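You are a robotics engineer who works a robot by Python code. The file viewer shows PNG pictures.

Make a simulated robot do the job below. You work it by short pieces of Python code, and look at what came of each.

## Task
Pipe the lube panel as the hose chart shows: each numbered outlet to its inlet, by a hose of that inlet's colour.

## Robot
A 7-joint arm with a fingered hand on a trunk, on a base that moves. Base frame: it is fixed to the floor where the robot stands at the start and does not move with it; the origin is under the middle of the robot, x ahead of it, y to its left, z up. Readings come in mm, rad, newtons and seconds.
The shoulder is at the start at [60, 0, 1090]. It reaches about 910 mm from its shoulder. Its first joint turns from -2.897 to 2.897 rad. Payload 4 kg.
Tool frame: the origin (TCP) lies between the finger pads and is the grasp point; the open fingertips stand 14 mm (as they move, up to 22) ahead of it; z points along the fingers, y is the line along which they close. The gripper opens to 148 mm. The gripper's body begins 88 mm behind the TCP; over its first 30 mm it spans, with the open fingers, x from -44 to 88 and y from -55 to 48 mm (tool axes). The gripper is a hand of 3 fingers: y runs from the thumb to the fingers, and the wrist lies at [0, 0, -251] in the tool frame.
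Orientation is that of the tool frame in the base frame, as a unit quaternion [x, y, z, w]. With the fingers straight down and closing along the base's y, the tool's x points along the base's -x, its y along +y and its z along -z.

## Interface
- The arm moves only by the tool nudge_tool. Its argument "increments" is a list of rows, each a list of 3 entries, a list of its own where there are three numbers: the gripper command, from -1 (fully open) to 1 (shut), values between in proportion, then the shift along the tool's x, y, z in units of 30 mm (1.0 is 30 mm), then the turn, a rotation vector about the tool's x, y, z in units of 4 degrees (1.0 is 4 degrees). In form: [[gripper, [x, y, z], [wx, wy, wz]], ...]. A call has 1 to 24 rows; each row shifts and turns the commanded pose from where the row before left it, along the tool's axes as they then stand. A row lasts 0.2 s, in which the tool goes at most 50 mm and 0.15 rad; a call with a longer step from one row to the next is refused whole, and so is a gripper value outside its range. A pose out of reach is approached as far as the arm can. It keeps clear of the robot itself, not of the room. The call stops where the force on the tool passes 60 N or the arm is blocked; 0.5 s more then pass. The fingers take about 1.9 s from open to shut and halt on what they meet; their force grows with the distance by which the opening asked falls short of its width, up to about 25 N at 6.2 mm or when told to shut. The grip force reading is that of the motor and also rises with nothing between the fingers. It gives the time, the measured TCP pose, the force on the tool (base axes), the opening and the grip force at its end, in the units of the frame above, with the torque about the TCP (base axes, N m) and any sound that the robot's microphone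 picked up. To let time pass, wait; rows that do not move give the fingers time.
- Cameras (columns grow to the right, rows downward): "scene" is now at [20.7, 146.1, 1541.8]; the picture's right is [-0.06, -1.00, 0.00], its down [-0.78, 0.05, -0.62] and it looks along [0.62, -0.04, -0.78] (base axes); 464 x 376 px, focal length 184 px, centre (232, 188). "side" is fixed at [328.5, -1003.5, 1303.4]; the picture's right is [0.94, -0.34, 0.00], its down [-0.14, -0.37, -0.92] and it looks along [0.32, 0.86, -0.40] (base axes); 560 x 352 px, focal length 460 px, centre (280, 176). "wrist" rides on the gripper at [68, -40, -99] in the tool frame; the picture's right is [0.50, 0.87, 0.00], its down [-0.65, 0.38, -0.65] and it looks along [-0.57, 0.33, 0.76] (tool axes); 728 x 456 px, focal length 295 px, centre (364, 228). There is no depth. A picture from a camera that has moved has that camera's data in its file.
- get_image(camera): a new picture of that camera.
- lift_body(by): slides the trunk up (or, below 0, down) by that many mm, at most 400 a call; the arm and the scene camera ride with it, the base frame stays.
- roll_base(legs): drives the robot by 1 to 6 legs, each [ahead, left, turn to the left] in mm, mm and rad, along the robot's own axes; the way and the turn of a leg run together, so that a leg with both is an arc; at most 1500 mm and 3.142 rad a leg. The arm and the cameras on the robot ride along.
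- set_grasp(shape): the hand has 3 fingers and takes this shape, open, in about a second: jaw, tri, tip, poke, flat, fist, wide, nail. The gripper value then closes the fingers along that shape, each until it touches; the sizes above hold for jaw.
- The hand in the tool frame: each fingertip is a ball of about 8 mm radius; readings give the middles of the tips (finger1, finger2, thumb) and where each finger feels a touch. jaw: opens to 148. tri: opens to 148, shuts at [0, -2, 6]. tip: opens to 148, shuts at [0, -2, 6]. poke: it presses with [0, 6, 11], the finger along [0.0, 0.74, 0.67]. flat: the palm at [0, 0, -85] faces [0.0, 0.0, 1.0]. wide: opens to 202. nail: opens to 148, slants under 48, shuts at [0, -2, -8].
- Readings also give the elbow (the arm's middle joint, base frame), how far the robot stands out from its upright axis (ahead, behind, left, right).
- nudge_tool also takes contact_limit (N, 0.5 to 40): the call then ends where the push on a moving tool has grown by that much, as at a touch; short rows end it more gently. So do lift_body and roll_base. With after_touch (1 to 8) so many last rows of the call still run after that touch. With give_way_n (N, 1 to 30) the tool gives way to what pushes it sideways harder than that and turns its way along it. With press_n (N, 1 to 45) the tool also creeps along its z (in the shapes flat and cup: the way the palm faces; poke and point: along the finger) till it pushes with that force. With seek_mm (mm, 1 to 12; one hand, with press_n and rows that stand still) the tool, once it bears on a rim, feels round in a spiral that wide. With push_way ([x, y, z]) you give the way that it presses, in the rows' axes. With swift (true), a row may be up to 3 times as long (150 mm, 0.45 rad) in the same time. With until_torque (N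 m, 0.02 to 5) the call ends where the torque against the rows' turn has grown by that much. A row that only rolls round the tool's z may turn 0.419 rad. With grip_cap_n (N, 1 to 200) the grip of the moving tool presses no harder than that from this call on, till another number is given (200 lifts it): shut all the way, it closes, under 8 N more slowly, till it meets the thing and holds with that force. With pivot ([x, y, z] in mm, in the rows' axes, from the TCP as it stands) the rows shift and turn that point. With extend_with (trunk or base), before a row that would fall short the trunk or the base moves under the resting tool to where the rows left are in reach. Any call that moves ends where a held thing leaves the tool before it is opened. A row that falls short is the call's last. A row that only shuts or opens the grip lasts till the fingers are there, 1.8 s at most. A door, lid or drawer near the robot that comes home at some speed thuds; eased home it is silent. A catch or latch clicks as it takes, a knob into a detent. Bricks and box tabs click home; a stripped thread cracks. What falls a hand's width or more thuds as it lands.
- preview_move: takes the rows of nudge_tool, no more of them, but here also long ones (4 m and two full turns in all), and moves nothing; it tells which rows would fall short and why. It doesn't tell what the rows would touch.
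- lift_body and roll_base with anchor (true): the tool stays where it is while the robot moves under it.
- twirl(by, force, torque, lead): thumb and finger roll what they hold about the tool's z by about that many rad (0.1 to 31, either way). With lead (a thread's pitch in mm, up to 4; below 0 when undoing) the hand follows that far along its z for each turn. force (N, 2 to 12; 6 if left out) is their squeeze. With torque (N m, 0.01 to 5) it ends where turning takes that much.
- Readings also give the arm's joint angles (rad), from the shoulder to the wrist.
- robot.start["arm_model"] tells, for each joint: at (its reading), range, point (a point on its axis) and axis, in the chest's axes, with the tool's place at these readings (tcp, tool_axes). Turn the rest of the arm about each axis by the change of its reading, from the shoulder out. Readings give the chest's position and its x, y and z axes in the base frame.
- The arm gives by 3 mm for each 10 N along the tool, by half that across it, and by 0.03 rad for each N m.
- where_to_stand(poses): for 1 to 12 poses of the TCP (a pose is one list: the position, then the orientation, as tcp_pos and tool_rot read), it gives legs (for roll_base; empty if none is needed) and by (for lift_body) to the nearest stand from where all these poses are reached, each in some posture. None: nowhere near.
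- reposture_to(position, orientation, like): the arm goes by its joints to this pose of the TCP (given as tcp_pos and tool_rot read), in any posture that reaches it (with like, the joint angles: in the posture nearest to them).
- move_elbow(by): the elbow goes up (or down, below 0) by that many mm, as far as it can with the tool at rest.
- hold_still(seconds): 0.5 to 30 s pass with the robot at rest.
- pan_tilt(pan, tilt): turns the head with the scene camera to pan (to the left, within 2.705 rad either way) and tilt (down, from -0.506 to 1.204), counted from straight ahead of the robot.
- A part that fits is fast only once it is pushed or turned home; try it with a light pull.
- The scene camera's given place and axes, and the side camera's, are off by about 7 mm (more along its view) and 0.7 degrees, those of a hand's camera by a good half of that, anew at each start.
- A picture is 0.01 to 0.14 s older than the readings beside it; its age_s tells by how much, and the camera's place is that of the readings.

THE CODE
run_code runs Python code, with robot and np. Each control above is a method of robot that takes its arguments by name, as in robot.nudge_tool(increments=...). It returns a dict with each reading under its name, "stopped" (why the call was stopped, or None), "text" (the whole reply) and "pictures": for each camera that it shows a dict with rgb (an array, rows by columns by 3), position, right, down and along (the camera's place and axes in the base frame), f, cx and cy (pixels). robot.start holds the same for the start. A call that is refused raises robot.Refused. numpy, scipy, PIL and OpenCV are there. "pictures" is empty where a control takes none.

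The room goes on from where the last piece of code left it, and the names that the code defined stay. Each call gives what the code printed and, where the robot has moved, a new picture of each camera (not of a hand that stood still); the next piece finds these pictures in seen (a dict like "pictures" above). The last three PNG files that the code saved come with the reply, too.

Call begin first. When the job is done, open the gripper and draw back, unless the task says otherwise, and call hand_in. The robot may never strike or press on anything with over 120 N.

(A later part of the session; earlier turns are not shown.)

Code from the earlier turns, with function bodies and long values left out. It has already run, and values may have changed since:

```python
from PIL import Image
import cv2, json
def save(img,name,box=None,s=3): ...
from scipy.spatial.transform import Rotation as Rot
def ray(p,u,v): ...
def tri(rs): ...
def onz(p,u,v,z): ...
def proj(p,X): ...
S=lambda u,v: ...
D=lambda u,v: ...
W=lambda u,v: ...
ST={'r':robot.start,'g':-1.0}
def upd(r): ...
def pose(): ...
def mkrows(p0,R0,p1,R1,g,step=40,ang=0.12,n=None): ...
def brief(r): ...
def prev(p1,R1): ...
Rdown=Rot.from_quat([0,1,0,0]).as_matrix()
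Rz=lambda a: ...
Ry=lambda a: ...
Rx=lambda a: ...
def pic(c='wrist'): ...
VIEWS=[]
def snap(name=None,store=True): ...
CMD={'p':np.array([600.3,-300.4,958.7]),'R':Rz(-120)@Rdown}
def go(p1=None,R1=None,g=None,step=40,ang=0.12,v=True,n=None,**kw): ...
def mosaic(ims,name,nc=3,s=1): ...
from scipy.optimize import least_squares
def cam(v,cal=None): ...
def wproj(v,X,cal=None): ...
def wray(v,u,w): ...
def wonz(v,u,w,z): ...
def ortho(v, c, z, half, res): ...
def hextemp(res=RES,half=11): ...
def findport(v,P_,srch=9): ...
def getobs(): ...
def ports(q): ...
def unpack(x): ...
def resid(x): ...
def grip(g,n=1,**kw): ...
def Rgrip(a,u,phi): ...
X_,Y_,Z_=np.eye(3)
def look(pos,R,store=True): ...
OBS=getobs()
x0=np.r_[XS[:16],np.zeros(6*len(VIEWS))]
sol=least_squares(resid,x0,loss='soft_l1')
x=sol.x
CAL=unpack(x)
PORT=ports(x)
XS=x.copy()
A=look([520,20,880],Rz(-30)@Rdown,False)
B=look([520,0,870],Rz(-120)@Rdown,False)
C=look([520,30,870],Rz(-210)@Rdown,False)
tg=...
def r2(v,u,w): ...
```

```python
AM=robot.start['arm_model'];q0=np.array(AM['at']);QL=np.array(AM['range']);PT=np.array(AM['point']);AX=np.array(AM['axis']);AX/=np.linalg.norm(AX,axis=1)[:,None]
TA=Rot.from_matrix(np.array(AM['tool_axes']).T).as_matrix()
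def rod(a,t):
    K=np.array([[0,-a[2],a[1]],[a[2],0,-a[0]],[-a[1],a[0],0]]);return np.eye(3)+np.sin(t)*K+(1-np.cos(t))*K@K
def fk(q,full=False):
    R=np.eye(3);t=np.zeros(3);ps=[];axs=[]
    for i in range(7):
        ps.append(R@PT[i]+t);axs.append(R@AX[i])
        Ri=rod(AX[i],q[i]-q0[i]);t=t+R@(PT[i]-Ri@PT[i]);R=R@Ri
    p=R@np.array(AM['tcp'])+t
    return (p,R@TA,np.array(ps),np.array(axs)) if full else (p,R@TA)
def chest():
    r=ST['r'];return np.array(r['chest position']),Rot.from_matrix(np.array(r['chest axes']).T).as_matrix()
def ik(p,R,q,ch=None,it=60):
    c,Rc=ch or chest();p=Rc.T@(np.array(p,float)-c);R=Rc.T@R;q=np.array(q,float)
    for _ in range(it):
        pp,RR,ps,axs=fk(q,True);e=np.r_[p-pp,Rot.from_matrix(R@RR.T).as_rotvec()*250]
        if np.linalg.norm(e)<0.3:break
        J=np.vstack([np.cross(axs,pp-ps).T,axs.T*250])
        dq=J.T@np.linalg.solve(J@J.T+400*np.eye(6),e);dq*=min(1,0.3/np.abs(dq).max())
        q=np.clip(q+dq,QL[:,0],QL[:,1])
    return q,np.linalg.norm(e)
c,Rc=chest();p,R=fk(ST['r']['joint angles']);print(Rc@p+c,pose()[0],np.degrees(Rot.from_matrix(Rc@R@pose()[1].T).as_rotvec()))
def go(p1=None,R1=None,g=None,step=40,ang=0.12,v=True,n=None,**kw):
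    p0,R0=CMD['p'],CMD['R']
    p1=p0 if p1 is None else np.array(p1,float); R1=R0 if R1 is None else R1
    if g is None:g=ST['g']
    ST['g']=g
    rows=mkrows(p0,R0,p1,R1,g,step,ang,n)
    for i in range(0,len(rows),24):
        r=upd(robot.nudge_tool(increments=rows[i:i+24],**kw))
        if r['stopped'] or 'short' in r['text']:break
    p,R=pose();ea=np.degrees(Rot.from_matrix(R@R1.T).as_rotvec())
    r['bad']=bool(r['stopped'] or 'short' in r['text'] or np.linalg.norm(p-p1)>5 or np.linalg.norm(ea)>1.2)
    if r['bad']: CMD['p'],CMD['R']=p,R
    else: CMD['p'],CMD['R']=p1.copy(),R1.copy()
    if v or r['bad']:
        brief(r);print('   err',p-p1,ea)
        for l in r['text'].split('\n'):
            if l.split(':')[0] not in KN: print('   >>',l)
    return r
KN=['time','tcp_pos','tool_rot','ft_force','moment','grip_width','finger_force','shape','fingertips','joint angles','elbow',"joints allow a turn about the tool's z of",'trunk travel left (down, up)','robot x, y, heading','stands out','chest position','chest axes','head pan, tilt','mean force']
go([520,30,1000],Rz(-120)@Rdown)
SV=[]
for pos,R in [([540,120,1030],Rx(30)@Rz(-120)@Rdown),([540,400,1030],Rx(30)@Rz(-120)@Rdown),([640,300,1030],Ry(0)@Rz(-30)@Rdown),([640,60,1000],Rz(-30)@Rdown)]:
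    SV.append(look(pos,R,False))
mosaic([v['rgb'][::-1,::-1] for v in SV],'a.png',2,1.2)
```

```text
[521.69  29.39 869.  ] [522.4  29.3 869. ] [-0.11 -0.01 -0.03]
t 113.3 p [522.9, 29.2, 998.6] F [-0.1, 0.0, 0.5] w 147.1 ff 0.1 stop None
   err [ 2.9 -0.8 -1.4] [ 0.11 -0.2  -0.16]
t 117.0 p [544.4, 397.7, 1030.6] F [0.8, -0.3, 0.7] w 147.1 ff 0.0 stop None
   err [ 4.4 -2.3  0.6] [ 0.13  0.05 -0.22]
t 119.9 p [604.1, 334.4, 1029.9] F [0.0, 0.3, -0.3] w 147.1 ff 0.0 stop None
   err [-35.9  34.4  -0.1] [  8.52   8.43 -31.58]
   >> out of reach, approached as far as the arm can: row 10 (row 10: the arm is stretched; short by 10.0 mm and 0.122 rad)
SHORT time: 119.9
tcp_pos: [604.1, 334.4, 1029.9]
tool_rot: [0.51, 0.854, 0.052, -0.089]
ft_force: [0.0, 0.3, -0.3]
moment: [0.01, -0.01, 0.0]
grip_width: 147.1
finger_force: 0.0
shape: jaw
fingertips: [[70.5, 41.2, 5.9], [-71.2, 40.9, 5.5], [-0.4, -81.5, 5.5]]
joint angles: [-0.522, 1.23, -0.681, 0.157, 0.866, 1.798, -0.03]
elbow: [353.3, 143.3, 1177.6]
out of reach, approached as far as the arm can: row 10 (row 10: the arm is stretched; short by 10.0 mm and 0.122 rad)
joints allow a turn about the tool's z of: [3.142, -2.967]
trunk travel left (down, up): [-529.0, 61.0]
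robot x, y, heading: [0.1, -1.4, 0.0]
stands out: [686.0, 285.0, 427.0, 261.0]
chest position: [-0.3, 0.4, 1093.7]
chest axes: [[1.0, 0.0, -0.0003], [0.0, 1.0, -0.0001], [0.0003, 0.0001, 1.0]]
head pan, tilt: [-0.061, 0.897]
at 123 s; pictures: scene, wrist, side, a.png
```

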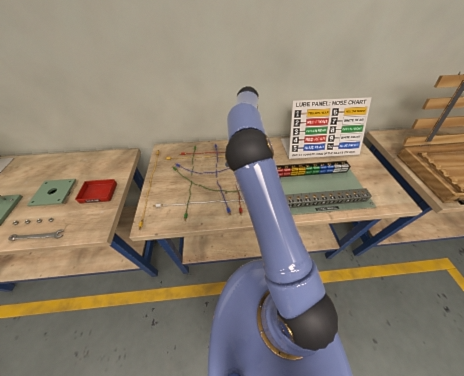

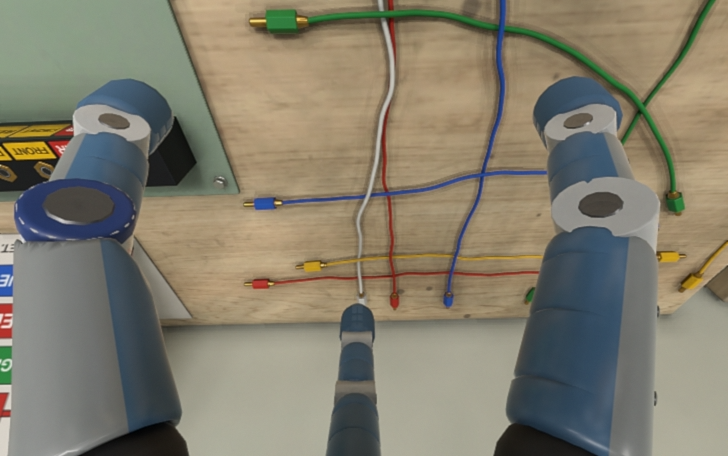

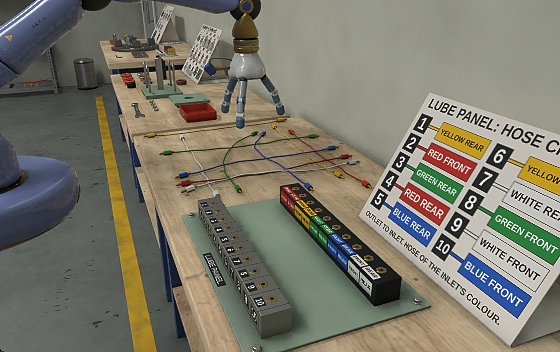

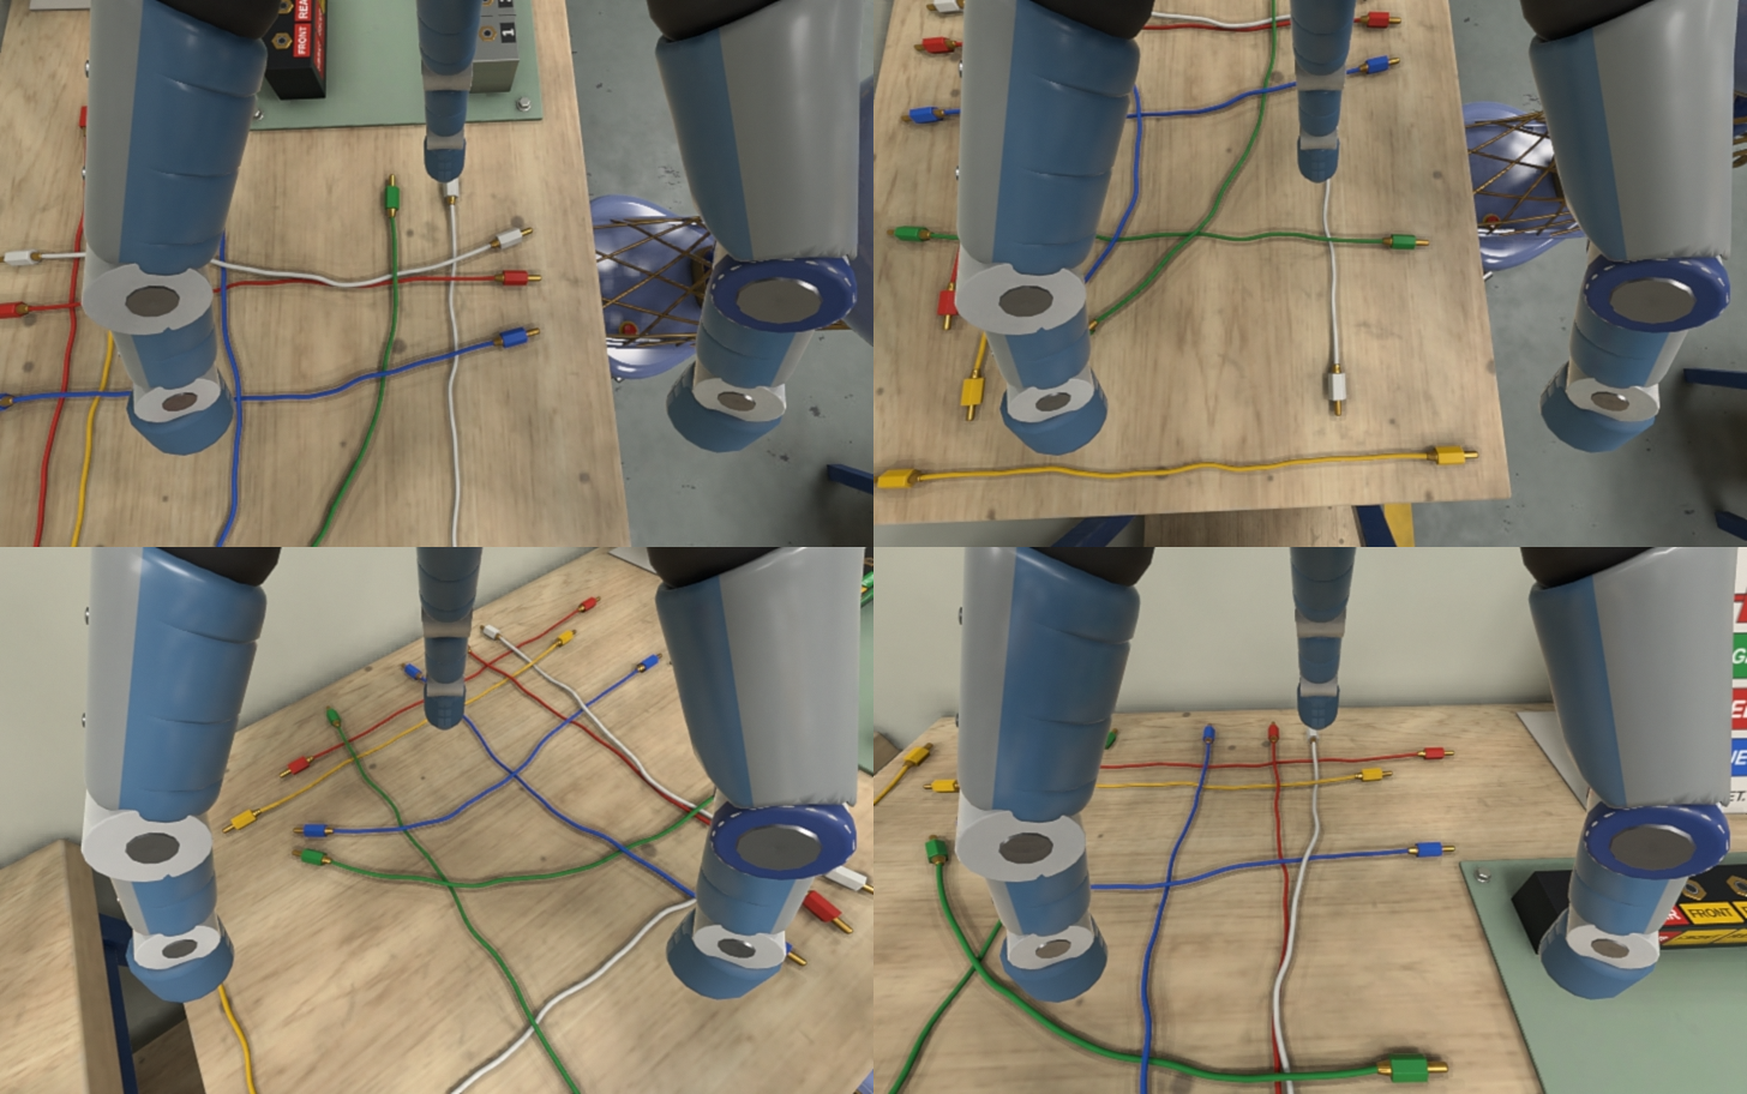

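```python
from PIL import ImageDraw
def omap(v,x0,x1,y0,y1,z=824,res=0.6,grid=50):
    im=ortho(v,[(x0+x1)/2,(y0+y1)/2],z,((x1-x0)/2,(y1-y0)/2),res)
    I=Image.fromarray(im);d=ImageDraw.Draw(I)
    for x in range(int(np.ceil(x0/grid)*grid),int(x1)+1,grid):
        d.line([(0,(x1-x)/res),(12,(x1-x)/res)],fill=(255,0,255));d.text((14,(x1-x)/res-5),str(x),fill=(255,0,255))
    for y in range(int(np.ceil(y0/grid)*grid),int(y1)+1,grid):
        d.line([((y1-y)/res,0),((y1-y)/res,12)],fill=(255,0,255));d.text(((y1-y)/res-8,14),str(y),fill=(255,0,255))
        for x in range(int(np.ceil(x0/grid)*grid),int(x1)+1,grid): d.point([((y1-y)/res+a,(x1-x)/res+b) for a,b in[(0,0),(1,0),(0,1),(-1,0),(0,-1)]],fill=(255,0,255))
    return np.array(I)
SV.append(look([700,250,940],Rz(-30)@Rdown,False))
SV.append(look([720,100,930],Rz(-30)@Rdown,False))
mosaic([omap(v,400,1000,-130,590,res=0.8) for v in SV[:4]],'a.png',2,1)
mosaic([v['rgb'][::-1,::-1] for v in SV[4:]],'b.png',1,2)
```

```text
t 124.5 p [682.3, 199.7, 955.3] F [-0.9, -0.1, 0.9] w 147.1 ff 0.0 stop None
   err [-17.7 -50.3  15.3] [-0.11  0.03 -0.13]
   >> out of reach, approached as far as the arm can: row 5 (row 5: the arm is stretched; short by 20.0 mm and 0.0 rad)
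SHORT time: 124.5
tcp_pos: [682.3, 199.7, 955.3]
tool_rot: [0.26, 0.966, -0.001, 0.0]
ft_force: [-0.9, -0.1, 0.9]
moment: [-0.02, 0.02, 0.02]
grip_width: 147.1
finger_force: 0.0
shape: jaw
fingertips: [[70.5, 41.2, 5.9], [-71.2, 40.9, 5.5], [-0.4, -81.5, 5.5]]
joint angles: [-0.367, 1.316, -0.571, 0.202, 0.55, 1.653, -0.789]
elbow: [376.6, 100.5, 1149.5]
out of reach, approached as far as the arm can: row 5 (row 5: the arm is stretched; short by 20.0 mm and 0.0 rad)
joints allow a turn about the tool's z of: [3.84, -2.094]
trunk travel left (down, up): [-529.0, 61.0]
robot x, y, heading: [0.1, -1.4, 0.0]
stands out: [774.0, 285.0, 329.0, 261.0]
chest position: [0.2, 0.6, 1094.0]
chest axes: [[1.0, 0.0, 0.0], [0.0, 1.0, -0.0003], [0.0, 0.0003, 1.0]]
head pan, tilt: [-0.061, 0.897]
t 125.6 p [698.4, 154.6, 944.4] F [-0.7, 0.0, 0.0] w 147.1 ff 0.1 stop None
   err [-21.6  54.6  14.4] [-0.06 -0.22 -0.02]
   >> out of reach, approached as far as the arm can: row 2 (row 2: the arm is stretched; short by 24.0 mm and 0.0 rad)
SHORT time: 125.6
tcp_pos: [698.4, 154.6, 944.4]
tool_rot: [0.259, 0.966, 0.0, 0.002]
ft_force: [-0.7, 0.0, 0.0]
moment: [0.01, 0.0, -0.02]
grip_width: 147.1
finger_force: 0.1
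shape: jaw
fingertips: [[70.5, 41.2, 5.9], [-71.2, 40.9, 5.5], [-0.4, -81.5, 5.5]]
joint angles: [-0.288, 1.33, -0.522, 0.204, 0.506, 1.632, -0.86]
elbow: [386.9, 77.2, 1142.7]
out of reach, approached as far as the arm can: row 2 (row 2: the arm is stretched; short by 24.0 mm and 0.0 rad)
joints allow a turn about the tool's z of: [3.84, -2.094]
trunk travel left (down, up): [-529.0, 61.0]
robot x, y, heading: [0.1, -1.4, 0.0]
stands out: [790.0, 285.0, 328.0, 261.0]
chest position: [0.4, 0.5, 1093.6]
chest axes: [[1.0, 0.0002, -0.0002], [-0.0002, 1.0, -0.0001], [0.0002, 0.0001, 1.0]]
head pan, tilt: [-0.061, 0.897]
at 126 s; pictures: scene, wrist, side, a.png, b.png
```

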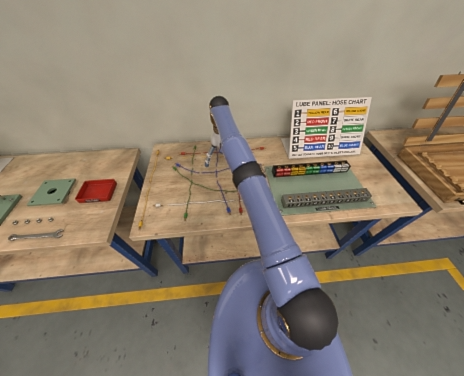

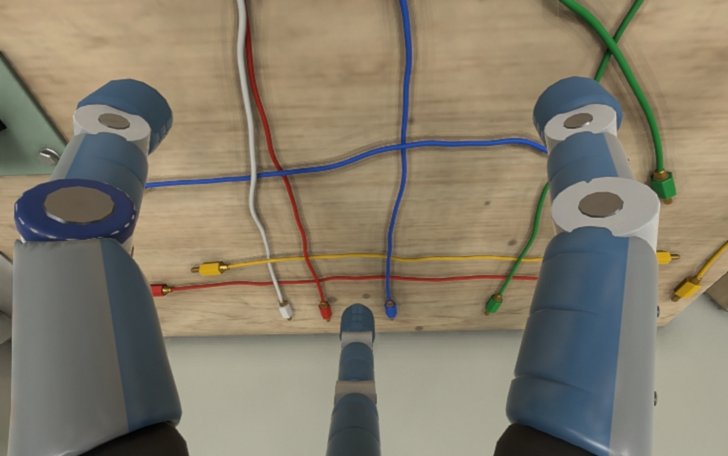

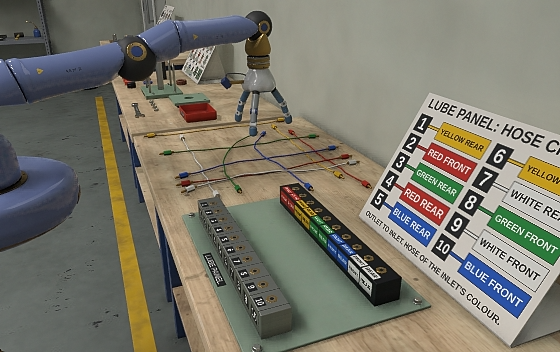

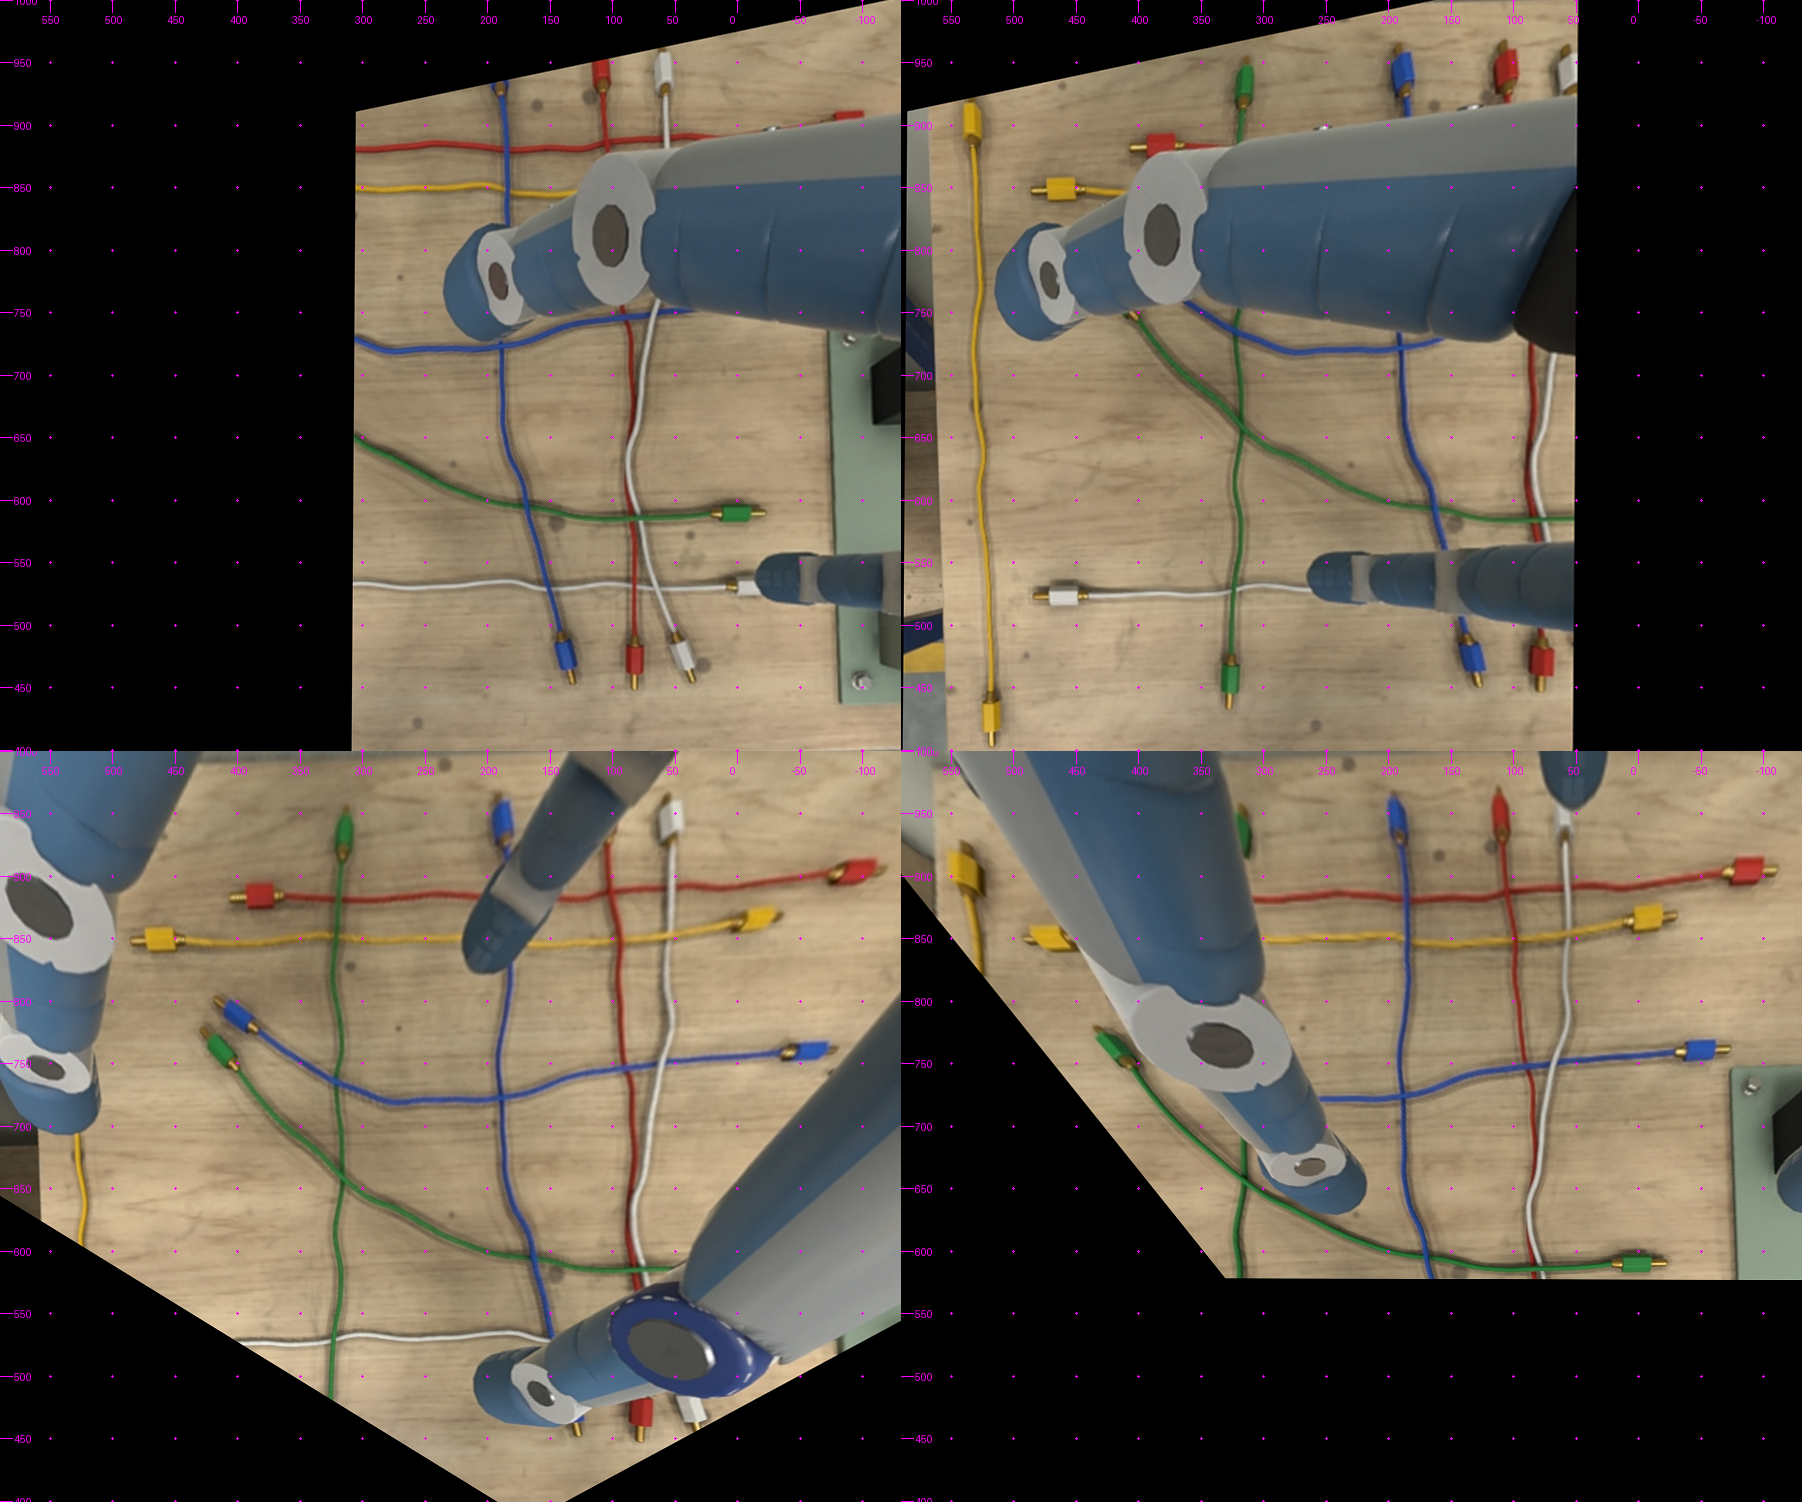

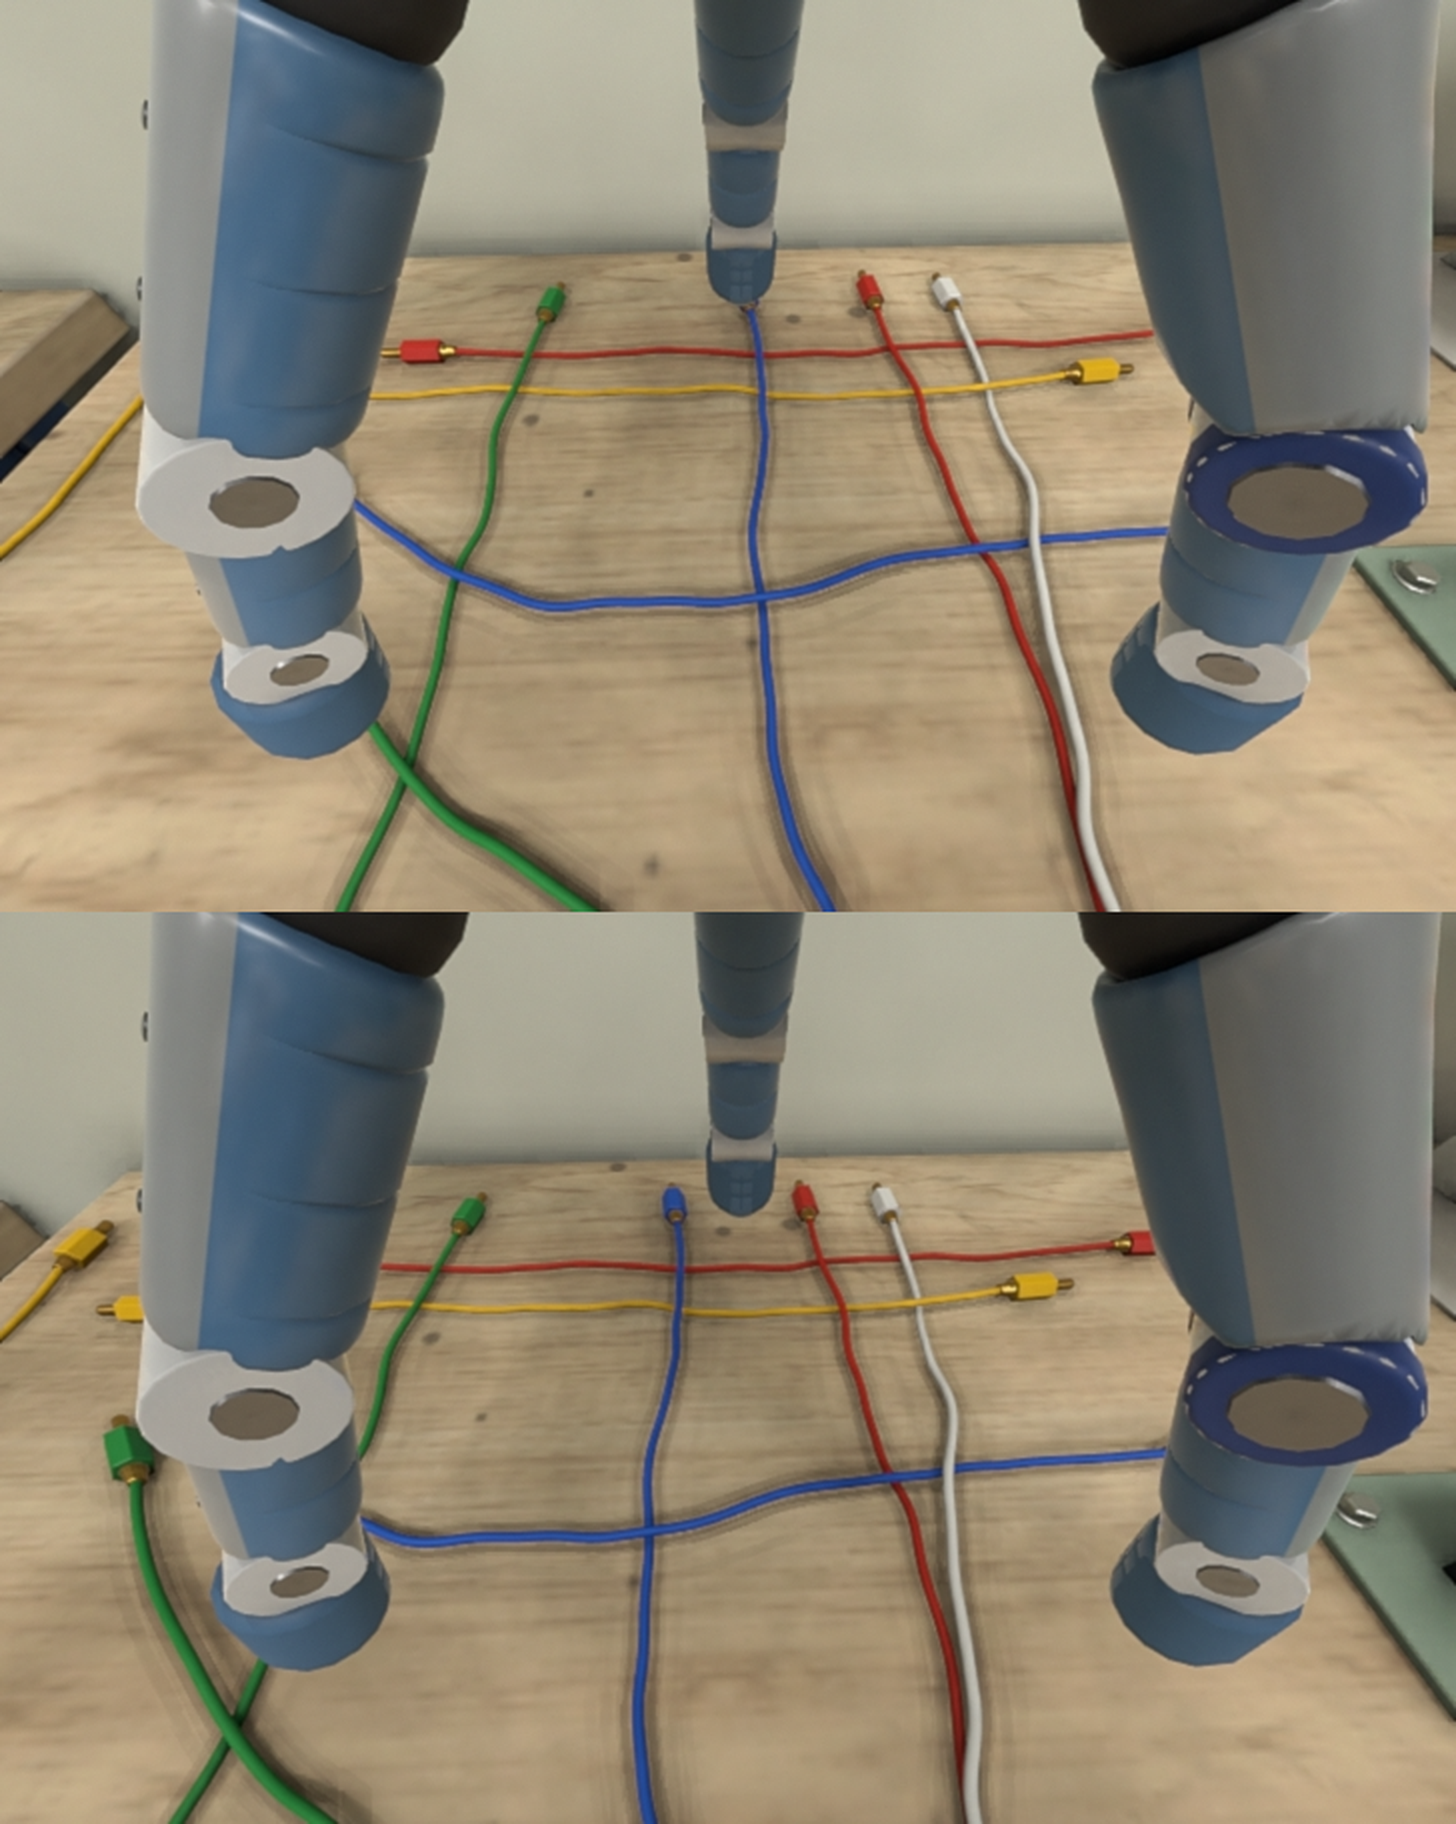

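```python
go([560,60,1000],Rz(-30)@Rdown)
T0={'t':np.zeros(3),'R':np.eye(3)}
n1=np.array([0.5,-0.866,0]);e1=np.array([0.866,0.5,0])
def onfin(u,w,off):
    o,d=wray(T0,u,w);s=(off-o@n1)/(d@n1);X=o+d*s;return np.array([X@e1,X[2]])
print('knuckle',onfin(490,220,10),'distal',onfin(418,184,8))
ims=[]
for g in [0.5,0.65,0.8]:
    r=grip(g,3);print(r['grip_width'],r['fingertips']);v=snap(store=False)
    I=Image.fromarray(v['rgb']).resize((1456,912),Image.LANCZOS);d=ImageDraw.Draw(I)
    for rr in range(0,71,10):
        pts=[tuple(2*wproj(T0,e1*rr+Z_*z)+0.5) for z in (-70,20)];d.line(pts,fill=(255,255,0));d.text(pts[1],str(rr),fill=(255,0,0))
    for z in range(-70,21,10):
        pts=[tuple(2*wproj(T0,e1*rr+Z_*z)+0.5) for rr in (0,70)];d.line(pts,fill=(255,255,0));d.text(pts[0],str(z),fill=(255,0,0))
    for ft in r['fingertips']:
        u=2*wproj(T0,ft)+0.5;rad=2*8*295/np.linalg.norm(ft-CAL['p']);d.ellipse([u[0]-rad,u[1]-rad,u[0]+rad,u[1]+rad],outline=(255,0,0))
    ims.append(np.array(I)[200:800,550:1300])
mosaic(ims,'a.png',2,1)
```

```text
t 128.0 p [559.5, 60.6, 1000.0] F [-0.4, 0.5, 0.0] w 147.1 ff 0.0 stop None
   err [-0.5  0.6  0. ] [0.25 0.05 0.09]
knuckle [ 45.37 -40.76] distal [30.41 -9.8 ]
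37.2 [[22.9, 13.3, 6.4], [-22.3, 12.5, 5.1], [0.0, -26.4, 6.1]]
25.7 [[17.8, 10.1, 6.6], [-17.5, 10.7, 5.8], [0.4, -21.4, 5.5]]
14.0 [[11.9, 7.2, 6.2], [-11.6, 7.5, 5.0], [0.1, -14.8, 5.5]]
at 134 s; pictures: scene, wrist, side, a.png
```

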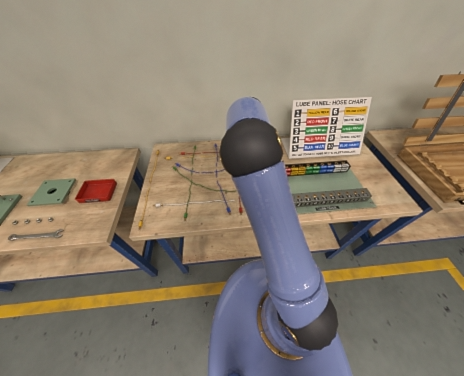

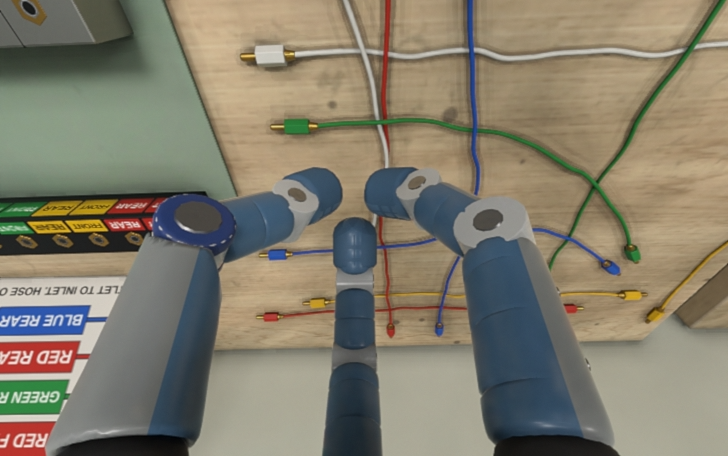

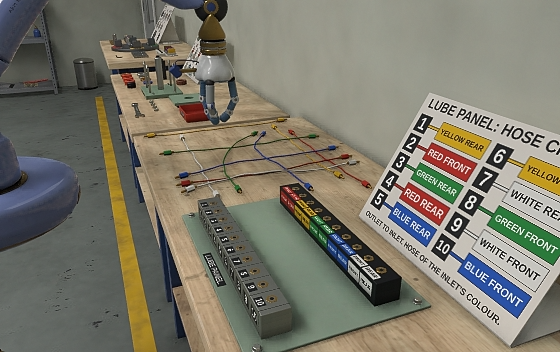

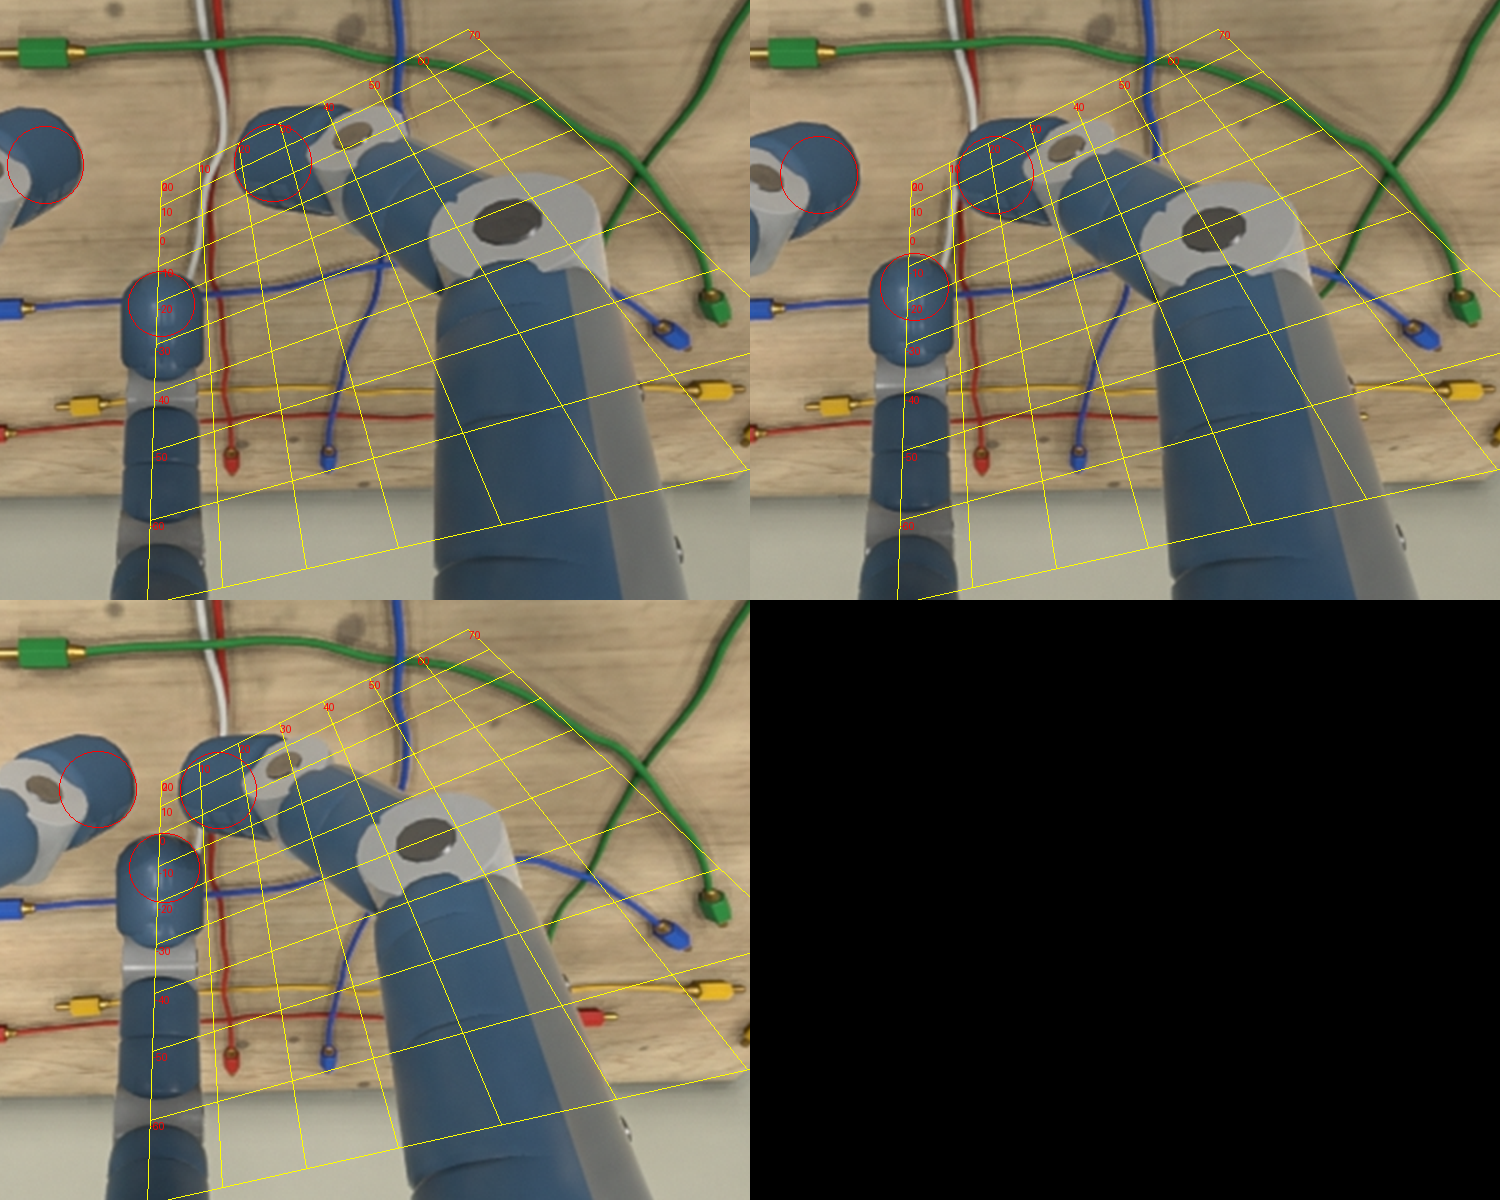

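```python
def z2(v,u,w,z): return wonz(v,727.75-u/2,455.75-w/2,z)
print('edge',z2(C,400,318,820),z2(C,1140,298,820),z2(VIEWS[2],940,182,820))
go([400,0,1050],Rdown)
print(ST['r']['stands out'])
def roll(dx,dy,dth=0,**kw):
    r=upd(robot.roll_base(legs=[[float(dx),float(dy),float(dth)]],**kw));p,R=pose();CMD['p'],CMD['R']=p,R
    print('rolled',r['robot x, y, heading'],r['chest position'],r['stopped'],[l for l in r['text'].split('\n') if l.split(':')[0] not in KN]);return r
roll(65,-200)
v=look([560,-280,980],Rz(-30)@Rdown,False)
for k in (1,4,7,11,14,17): 
    X,s=findport(v,PORT[k]);print(k,None if X is None else X-PORT[k],s)
```

```text
edge [ 399.36 -106.43  820.  ] [388.79 199.54 820.  ] [ 420.65 -740.56  820.  ]
t 135.2 p [402.4, -0.5, 1051.5] F [0.7, -0.1, -0.2] w 14.3 ff 0.1 stop None
   err [ 2.4 -0.5  1.5] [-0.11  0.11  0.  ]
[456.0, 285.0, 328.0, 261.0]
rolled [63.5, -201.7, 0.0] [65.0, -200.4, 1094.4] None []
1 [ 0.56 -0.48  0.  ] 0.8038860559463501
4 [ 0.03 -0.36  0.  ] 0.9731587171554565
7 [-0.14 -0.14  0.  ] 0.9696069359779358
11 None 0
14 [-2.46  2.26  0.  ] 0.2723327875137329
17 [ 0.79 -0.04  0.  ] 0.2917259931564331
at 139 s; pictures: scene, wrist, side
```

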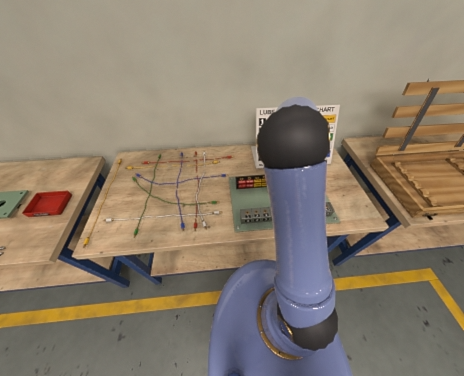

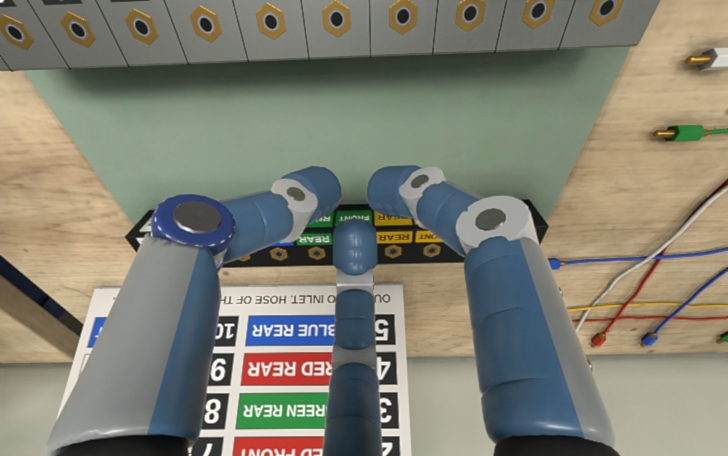

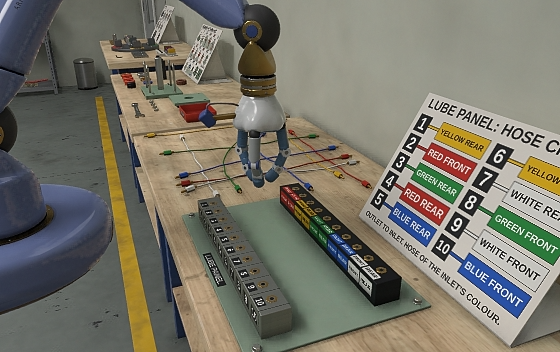

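```python
def hull(v,pts):
    uv=wproj(v,pts);return cv2.convexHull(uv.astype(np.float32))[:,0,:]
def plugparts(tip,a,roll=0):
    a=np.array(a,float);a/=np.linalg.norm(a);e1=np.cross(a,Z_ if abs(a[2])<0.95 else X_);e1/=np.linalg.norm(e1);e2=np.cross(a,e1)
    def ring(s,r,n=12):
        t=np.arange(n)*2*np.pi/n+roll;return tip-a*s+r*(np.outer(np.cos(t),e1)+np.outer(np.sin(t),e2))
    return dict(pin=np.vstack([ring(0,1.5),ring(1.5,2.9),ring(13,2.9)]),body=np.vstack([ring(13,7.2),ring(35.5,7.2)]),fer=np.vstack([ring(35.5,4.3),ring(44,2.7)]),hose=np.vstack([ring(44,2),ring(52,2)]))
def overlay(v,tip,a,half=70,s=5,pts=(),cen=None):
    c=wproj(v,np.array(tip)-22*np.array(a) if cen is None else cen);u0,w0=int(c[0])-half,int(c[1])-half
    I=Image.fromarray(v['rgb']).crop((u0,w0,u0+2*half,w0+2*half)).resize((2*half*s,2*half*s),Image.BICUBIC);d=ImageDraw.Draw(I)
    f=lambda uv:tuple(((np.array(uv)-[u0,w0]+0.5)*s).tolist())
    for k,P_ in plugparts(np.array(tip,float),a).items():
        if k!='hose':
            h=[f(x) for x in hull(v,P_)];d.line(h+h[:1],fill=(255,0,255))
    for X in pts:
        u=f(wproj(v,X));d.line([u[0]-6,u[1],u[0]+6,u[1]],fill=(0,255,255));d.line([u[0],u[1]-6,u[0],u[1]+6],fill=(0,255,255))
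    return np.array(I)
PHI=33
def pickpose(tip,a,s=28.5,h=8.5,phi=None,r=18,zt=820):
    a=np.array([a[0],a[1],0.]);a/=np.linalg.norm(a);R=Rgrip(a,Z_,phi or PHI)
    m=np.array(tip,float)-a*s;m[2]=zt+h
    return m-R@np.array([0,r/2,6]),R
tip=np.array([532.8,-34.4,826.5]);a=np.array([1.74,-44.4,0]);a/=np.linalg.norm(a)
p,R=pickpose(tip,a)
go(p+[0,0,120],R,g=0.55);go(p+[0,0,25],R)
upd(robot.hold_still(seconds=0.5));v=snap(store=False);print(ST['r']['fingertips'],ST['r']['joint angles'])
save(overlay(v,tip,a),'a.png',None,1)
```

```text
t 141.4 p [531.3, -5.6, 960.4] F [0.1, -0.1, -0.1] w 33.1 ff 0.2 stop None
   err [-0.38  0.19  1.08] [-0.13  0.08  0.06]
t 143.1 p [533.5, -4.2, 866.5] F [-0.7, -0.3, 0.6] w 33.1 ff 0.0 stop None
   err [1.82 1.59 2.18] [0.02 0.08 0.06]
[[21.4, 13.1, 6.5], [-20.7, 11.8, 5.9], [-0.3, -24.9, 5.5]] [-1.196, 1.26, -0.74, 1.26, -0.056, 1.429, -0.927]
at 144 s; pictures: scene, wrist, side, a.png
```

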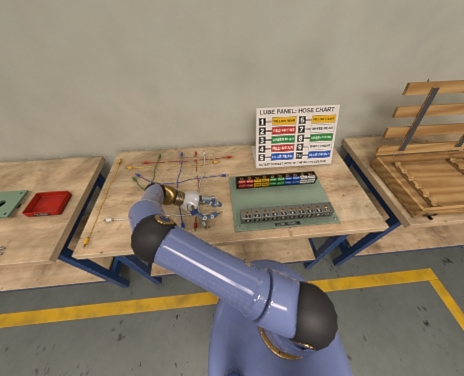

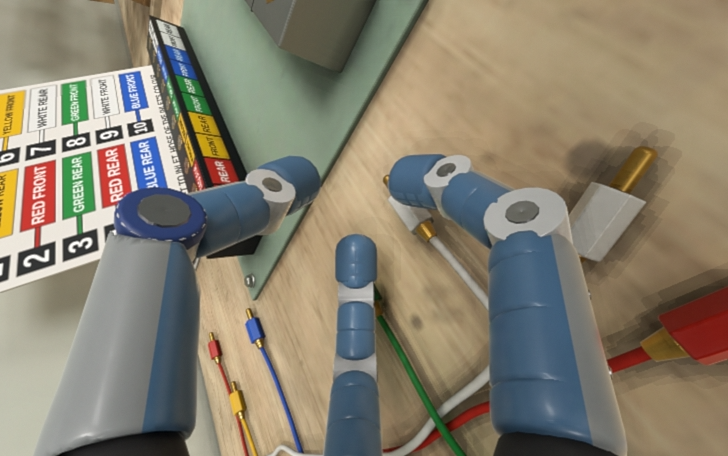

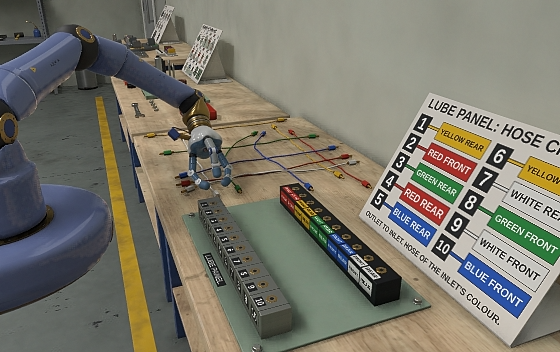

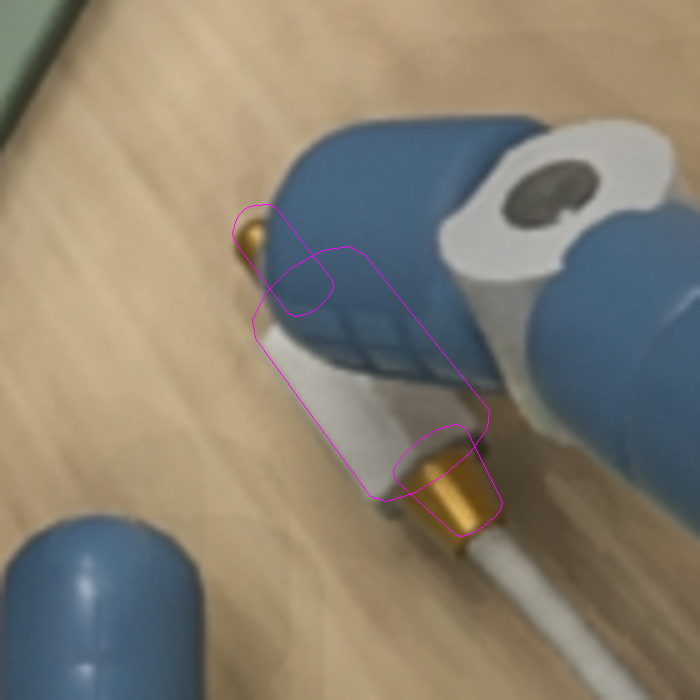

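```python
go(p+[-0.5,0,8],R,g=0.64)
r=go(p+[-0.5,0,-2],R,step=2,contact_limit=3)
upd(robot.hold_still(seconds=0.5));print(ST['r']['text'])
t,Rm=pose();print([t+Rm@np.array(f) for f in ST['r']['fingertips']])
v=snap(store=False);save(overlay(v,tip,a),'a.png',None,1)
```

```text
t 144.3 p [533.4, -6.5, 848.8] F [0.0, -0.2, 0.1] w 29.9 ff 5.7 stop None
   err [ 2.22 -0.71  1.48] [0.02 0.08 0.06]
t 146.1 p [533.7, -5.7, 840.3] F [0.7, 0.0, 1.1] w 26.2 ff 0.0 stop stopped in row 5: the force on the tool changed by as much as was asked; the commanded pose now lies on the row's line, as far along as the tool got
   err [2.52 0.09 2.98] [0.28 0.08 0.06]
   >> touch: [[44.7, 34.3, -38.7], -, -]
   >> stopped in row 5: the force on the tool changed by as much as was asked; the commanded pose now lies on the row's line, as far along as the tool got
time: 146.6
tcp_pos: [533.7, -5.8, 840.3]
tool_rot: [-0.019, 0.88, -0.475, 0.009]
ft_force: [0.7, -0.1, 2.2]
mean force: [0.28, -0.2, 1.68]
moment: [0.07, 0.06, 0.0]
grip_width: 26.3
finger_force: 0.0
shape: jaw
fingertips: [[17.8, 10.8, 6.4], [-17.7, 9.6, 6.7], [0.2, -21.6, 5.8]]
touch: [[45.2, 33.0, -39.1], [-21.4, 17.2, 11.2], -]
joint angles: [-1.182, 1.306, -0.716, 1.241, -0.045, 1.407, -0.902]
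elbow: [274.8, 99.3, 1154.9]
trunk travel left (down, up): [-529.0, 61.0]
robot x, y, heading: [63.3, -201.2, 0.0]
stands out: [525.0, 339.0, 464.0, 324.0]
chest position: [65.2, -200.8, 1093.8]
chest axes: [[1.0, 0.0017, 0.0], [-0.0017, 1.0, -0.0002], [0.0, 0.0002, 1.0]]
head pan, tilt: [-0.061, 0.897]
[array([515.86,  -5.97, 827.8 ]), array([551.37,  -5.39, 828.56]), array([534.23, -22.49, 855.17])]
at 147 s; pictures: scene, wrist, side, a.png
```

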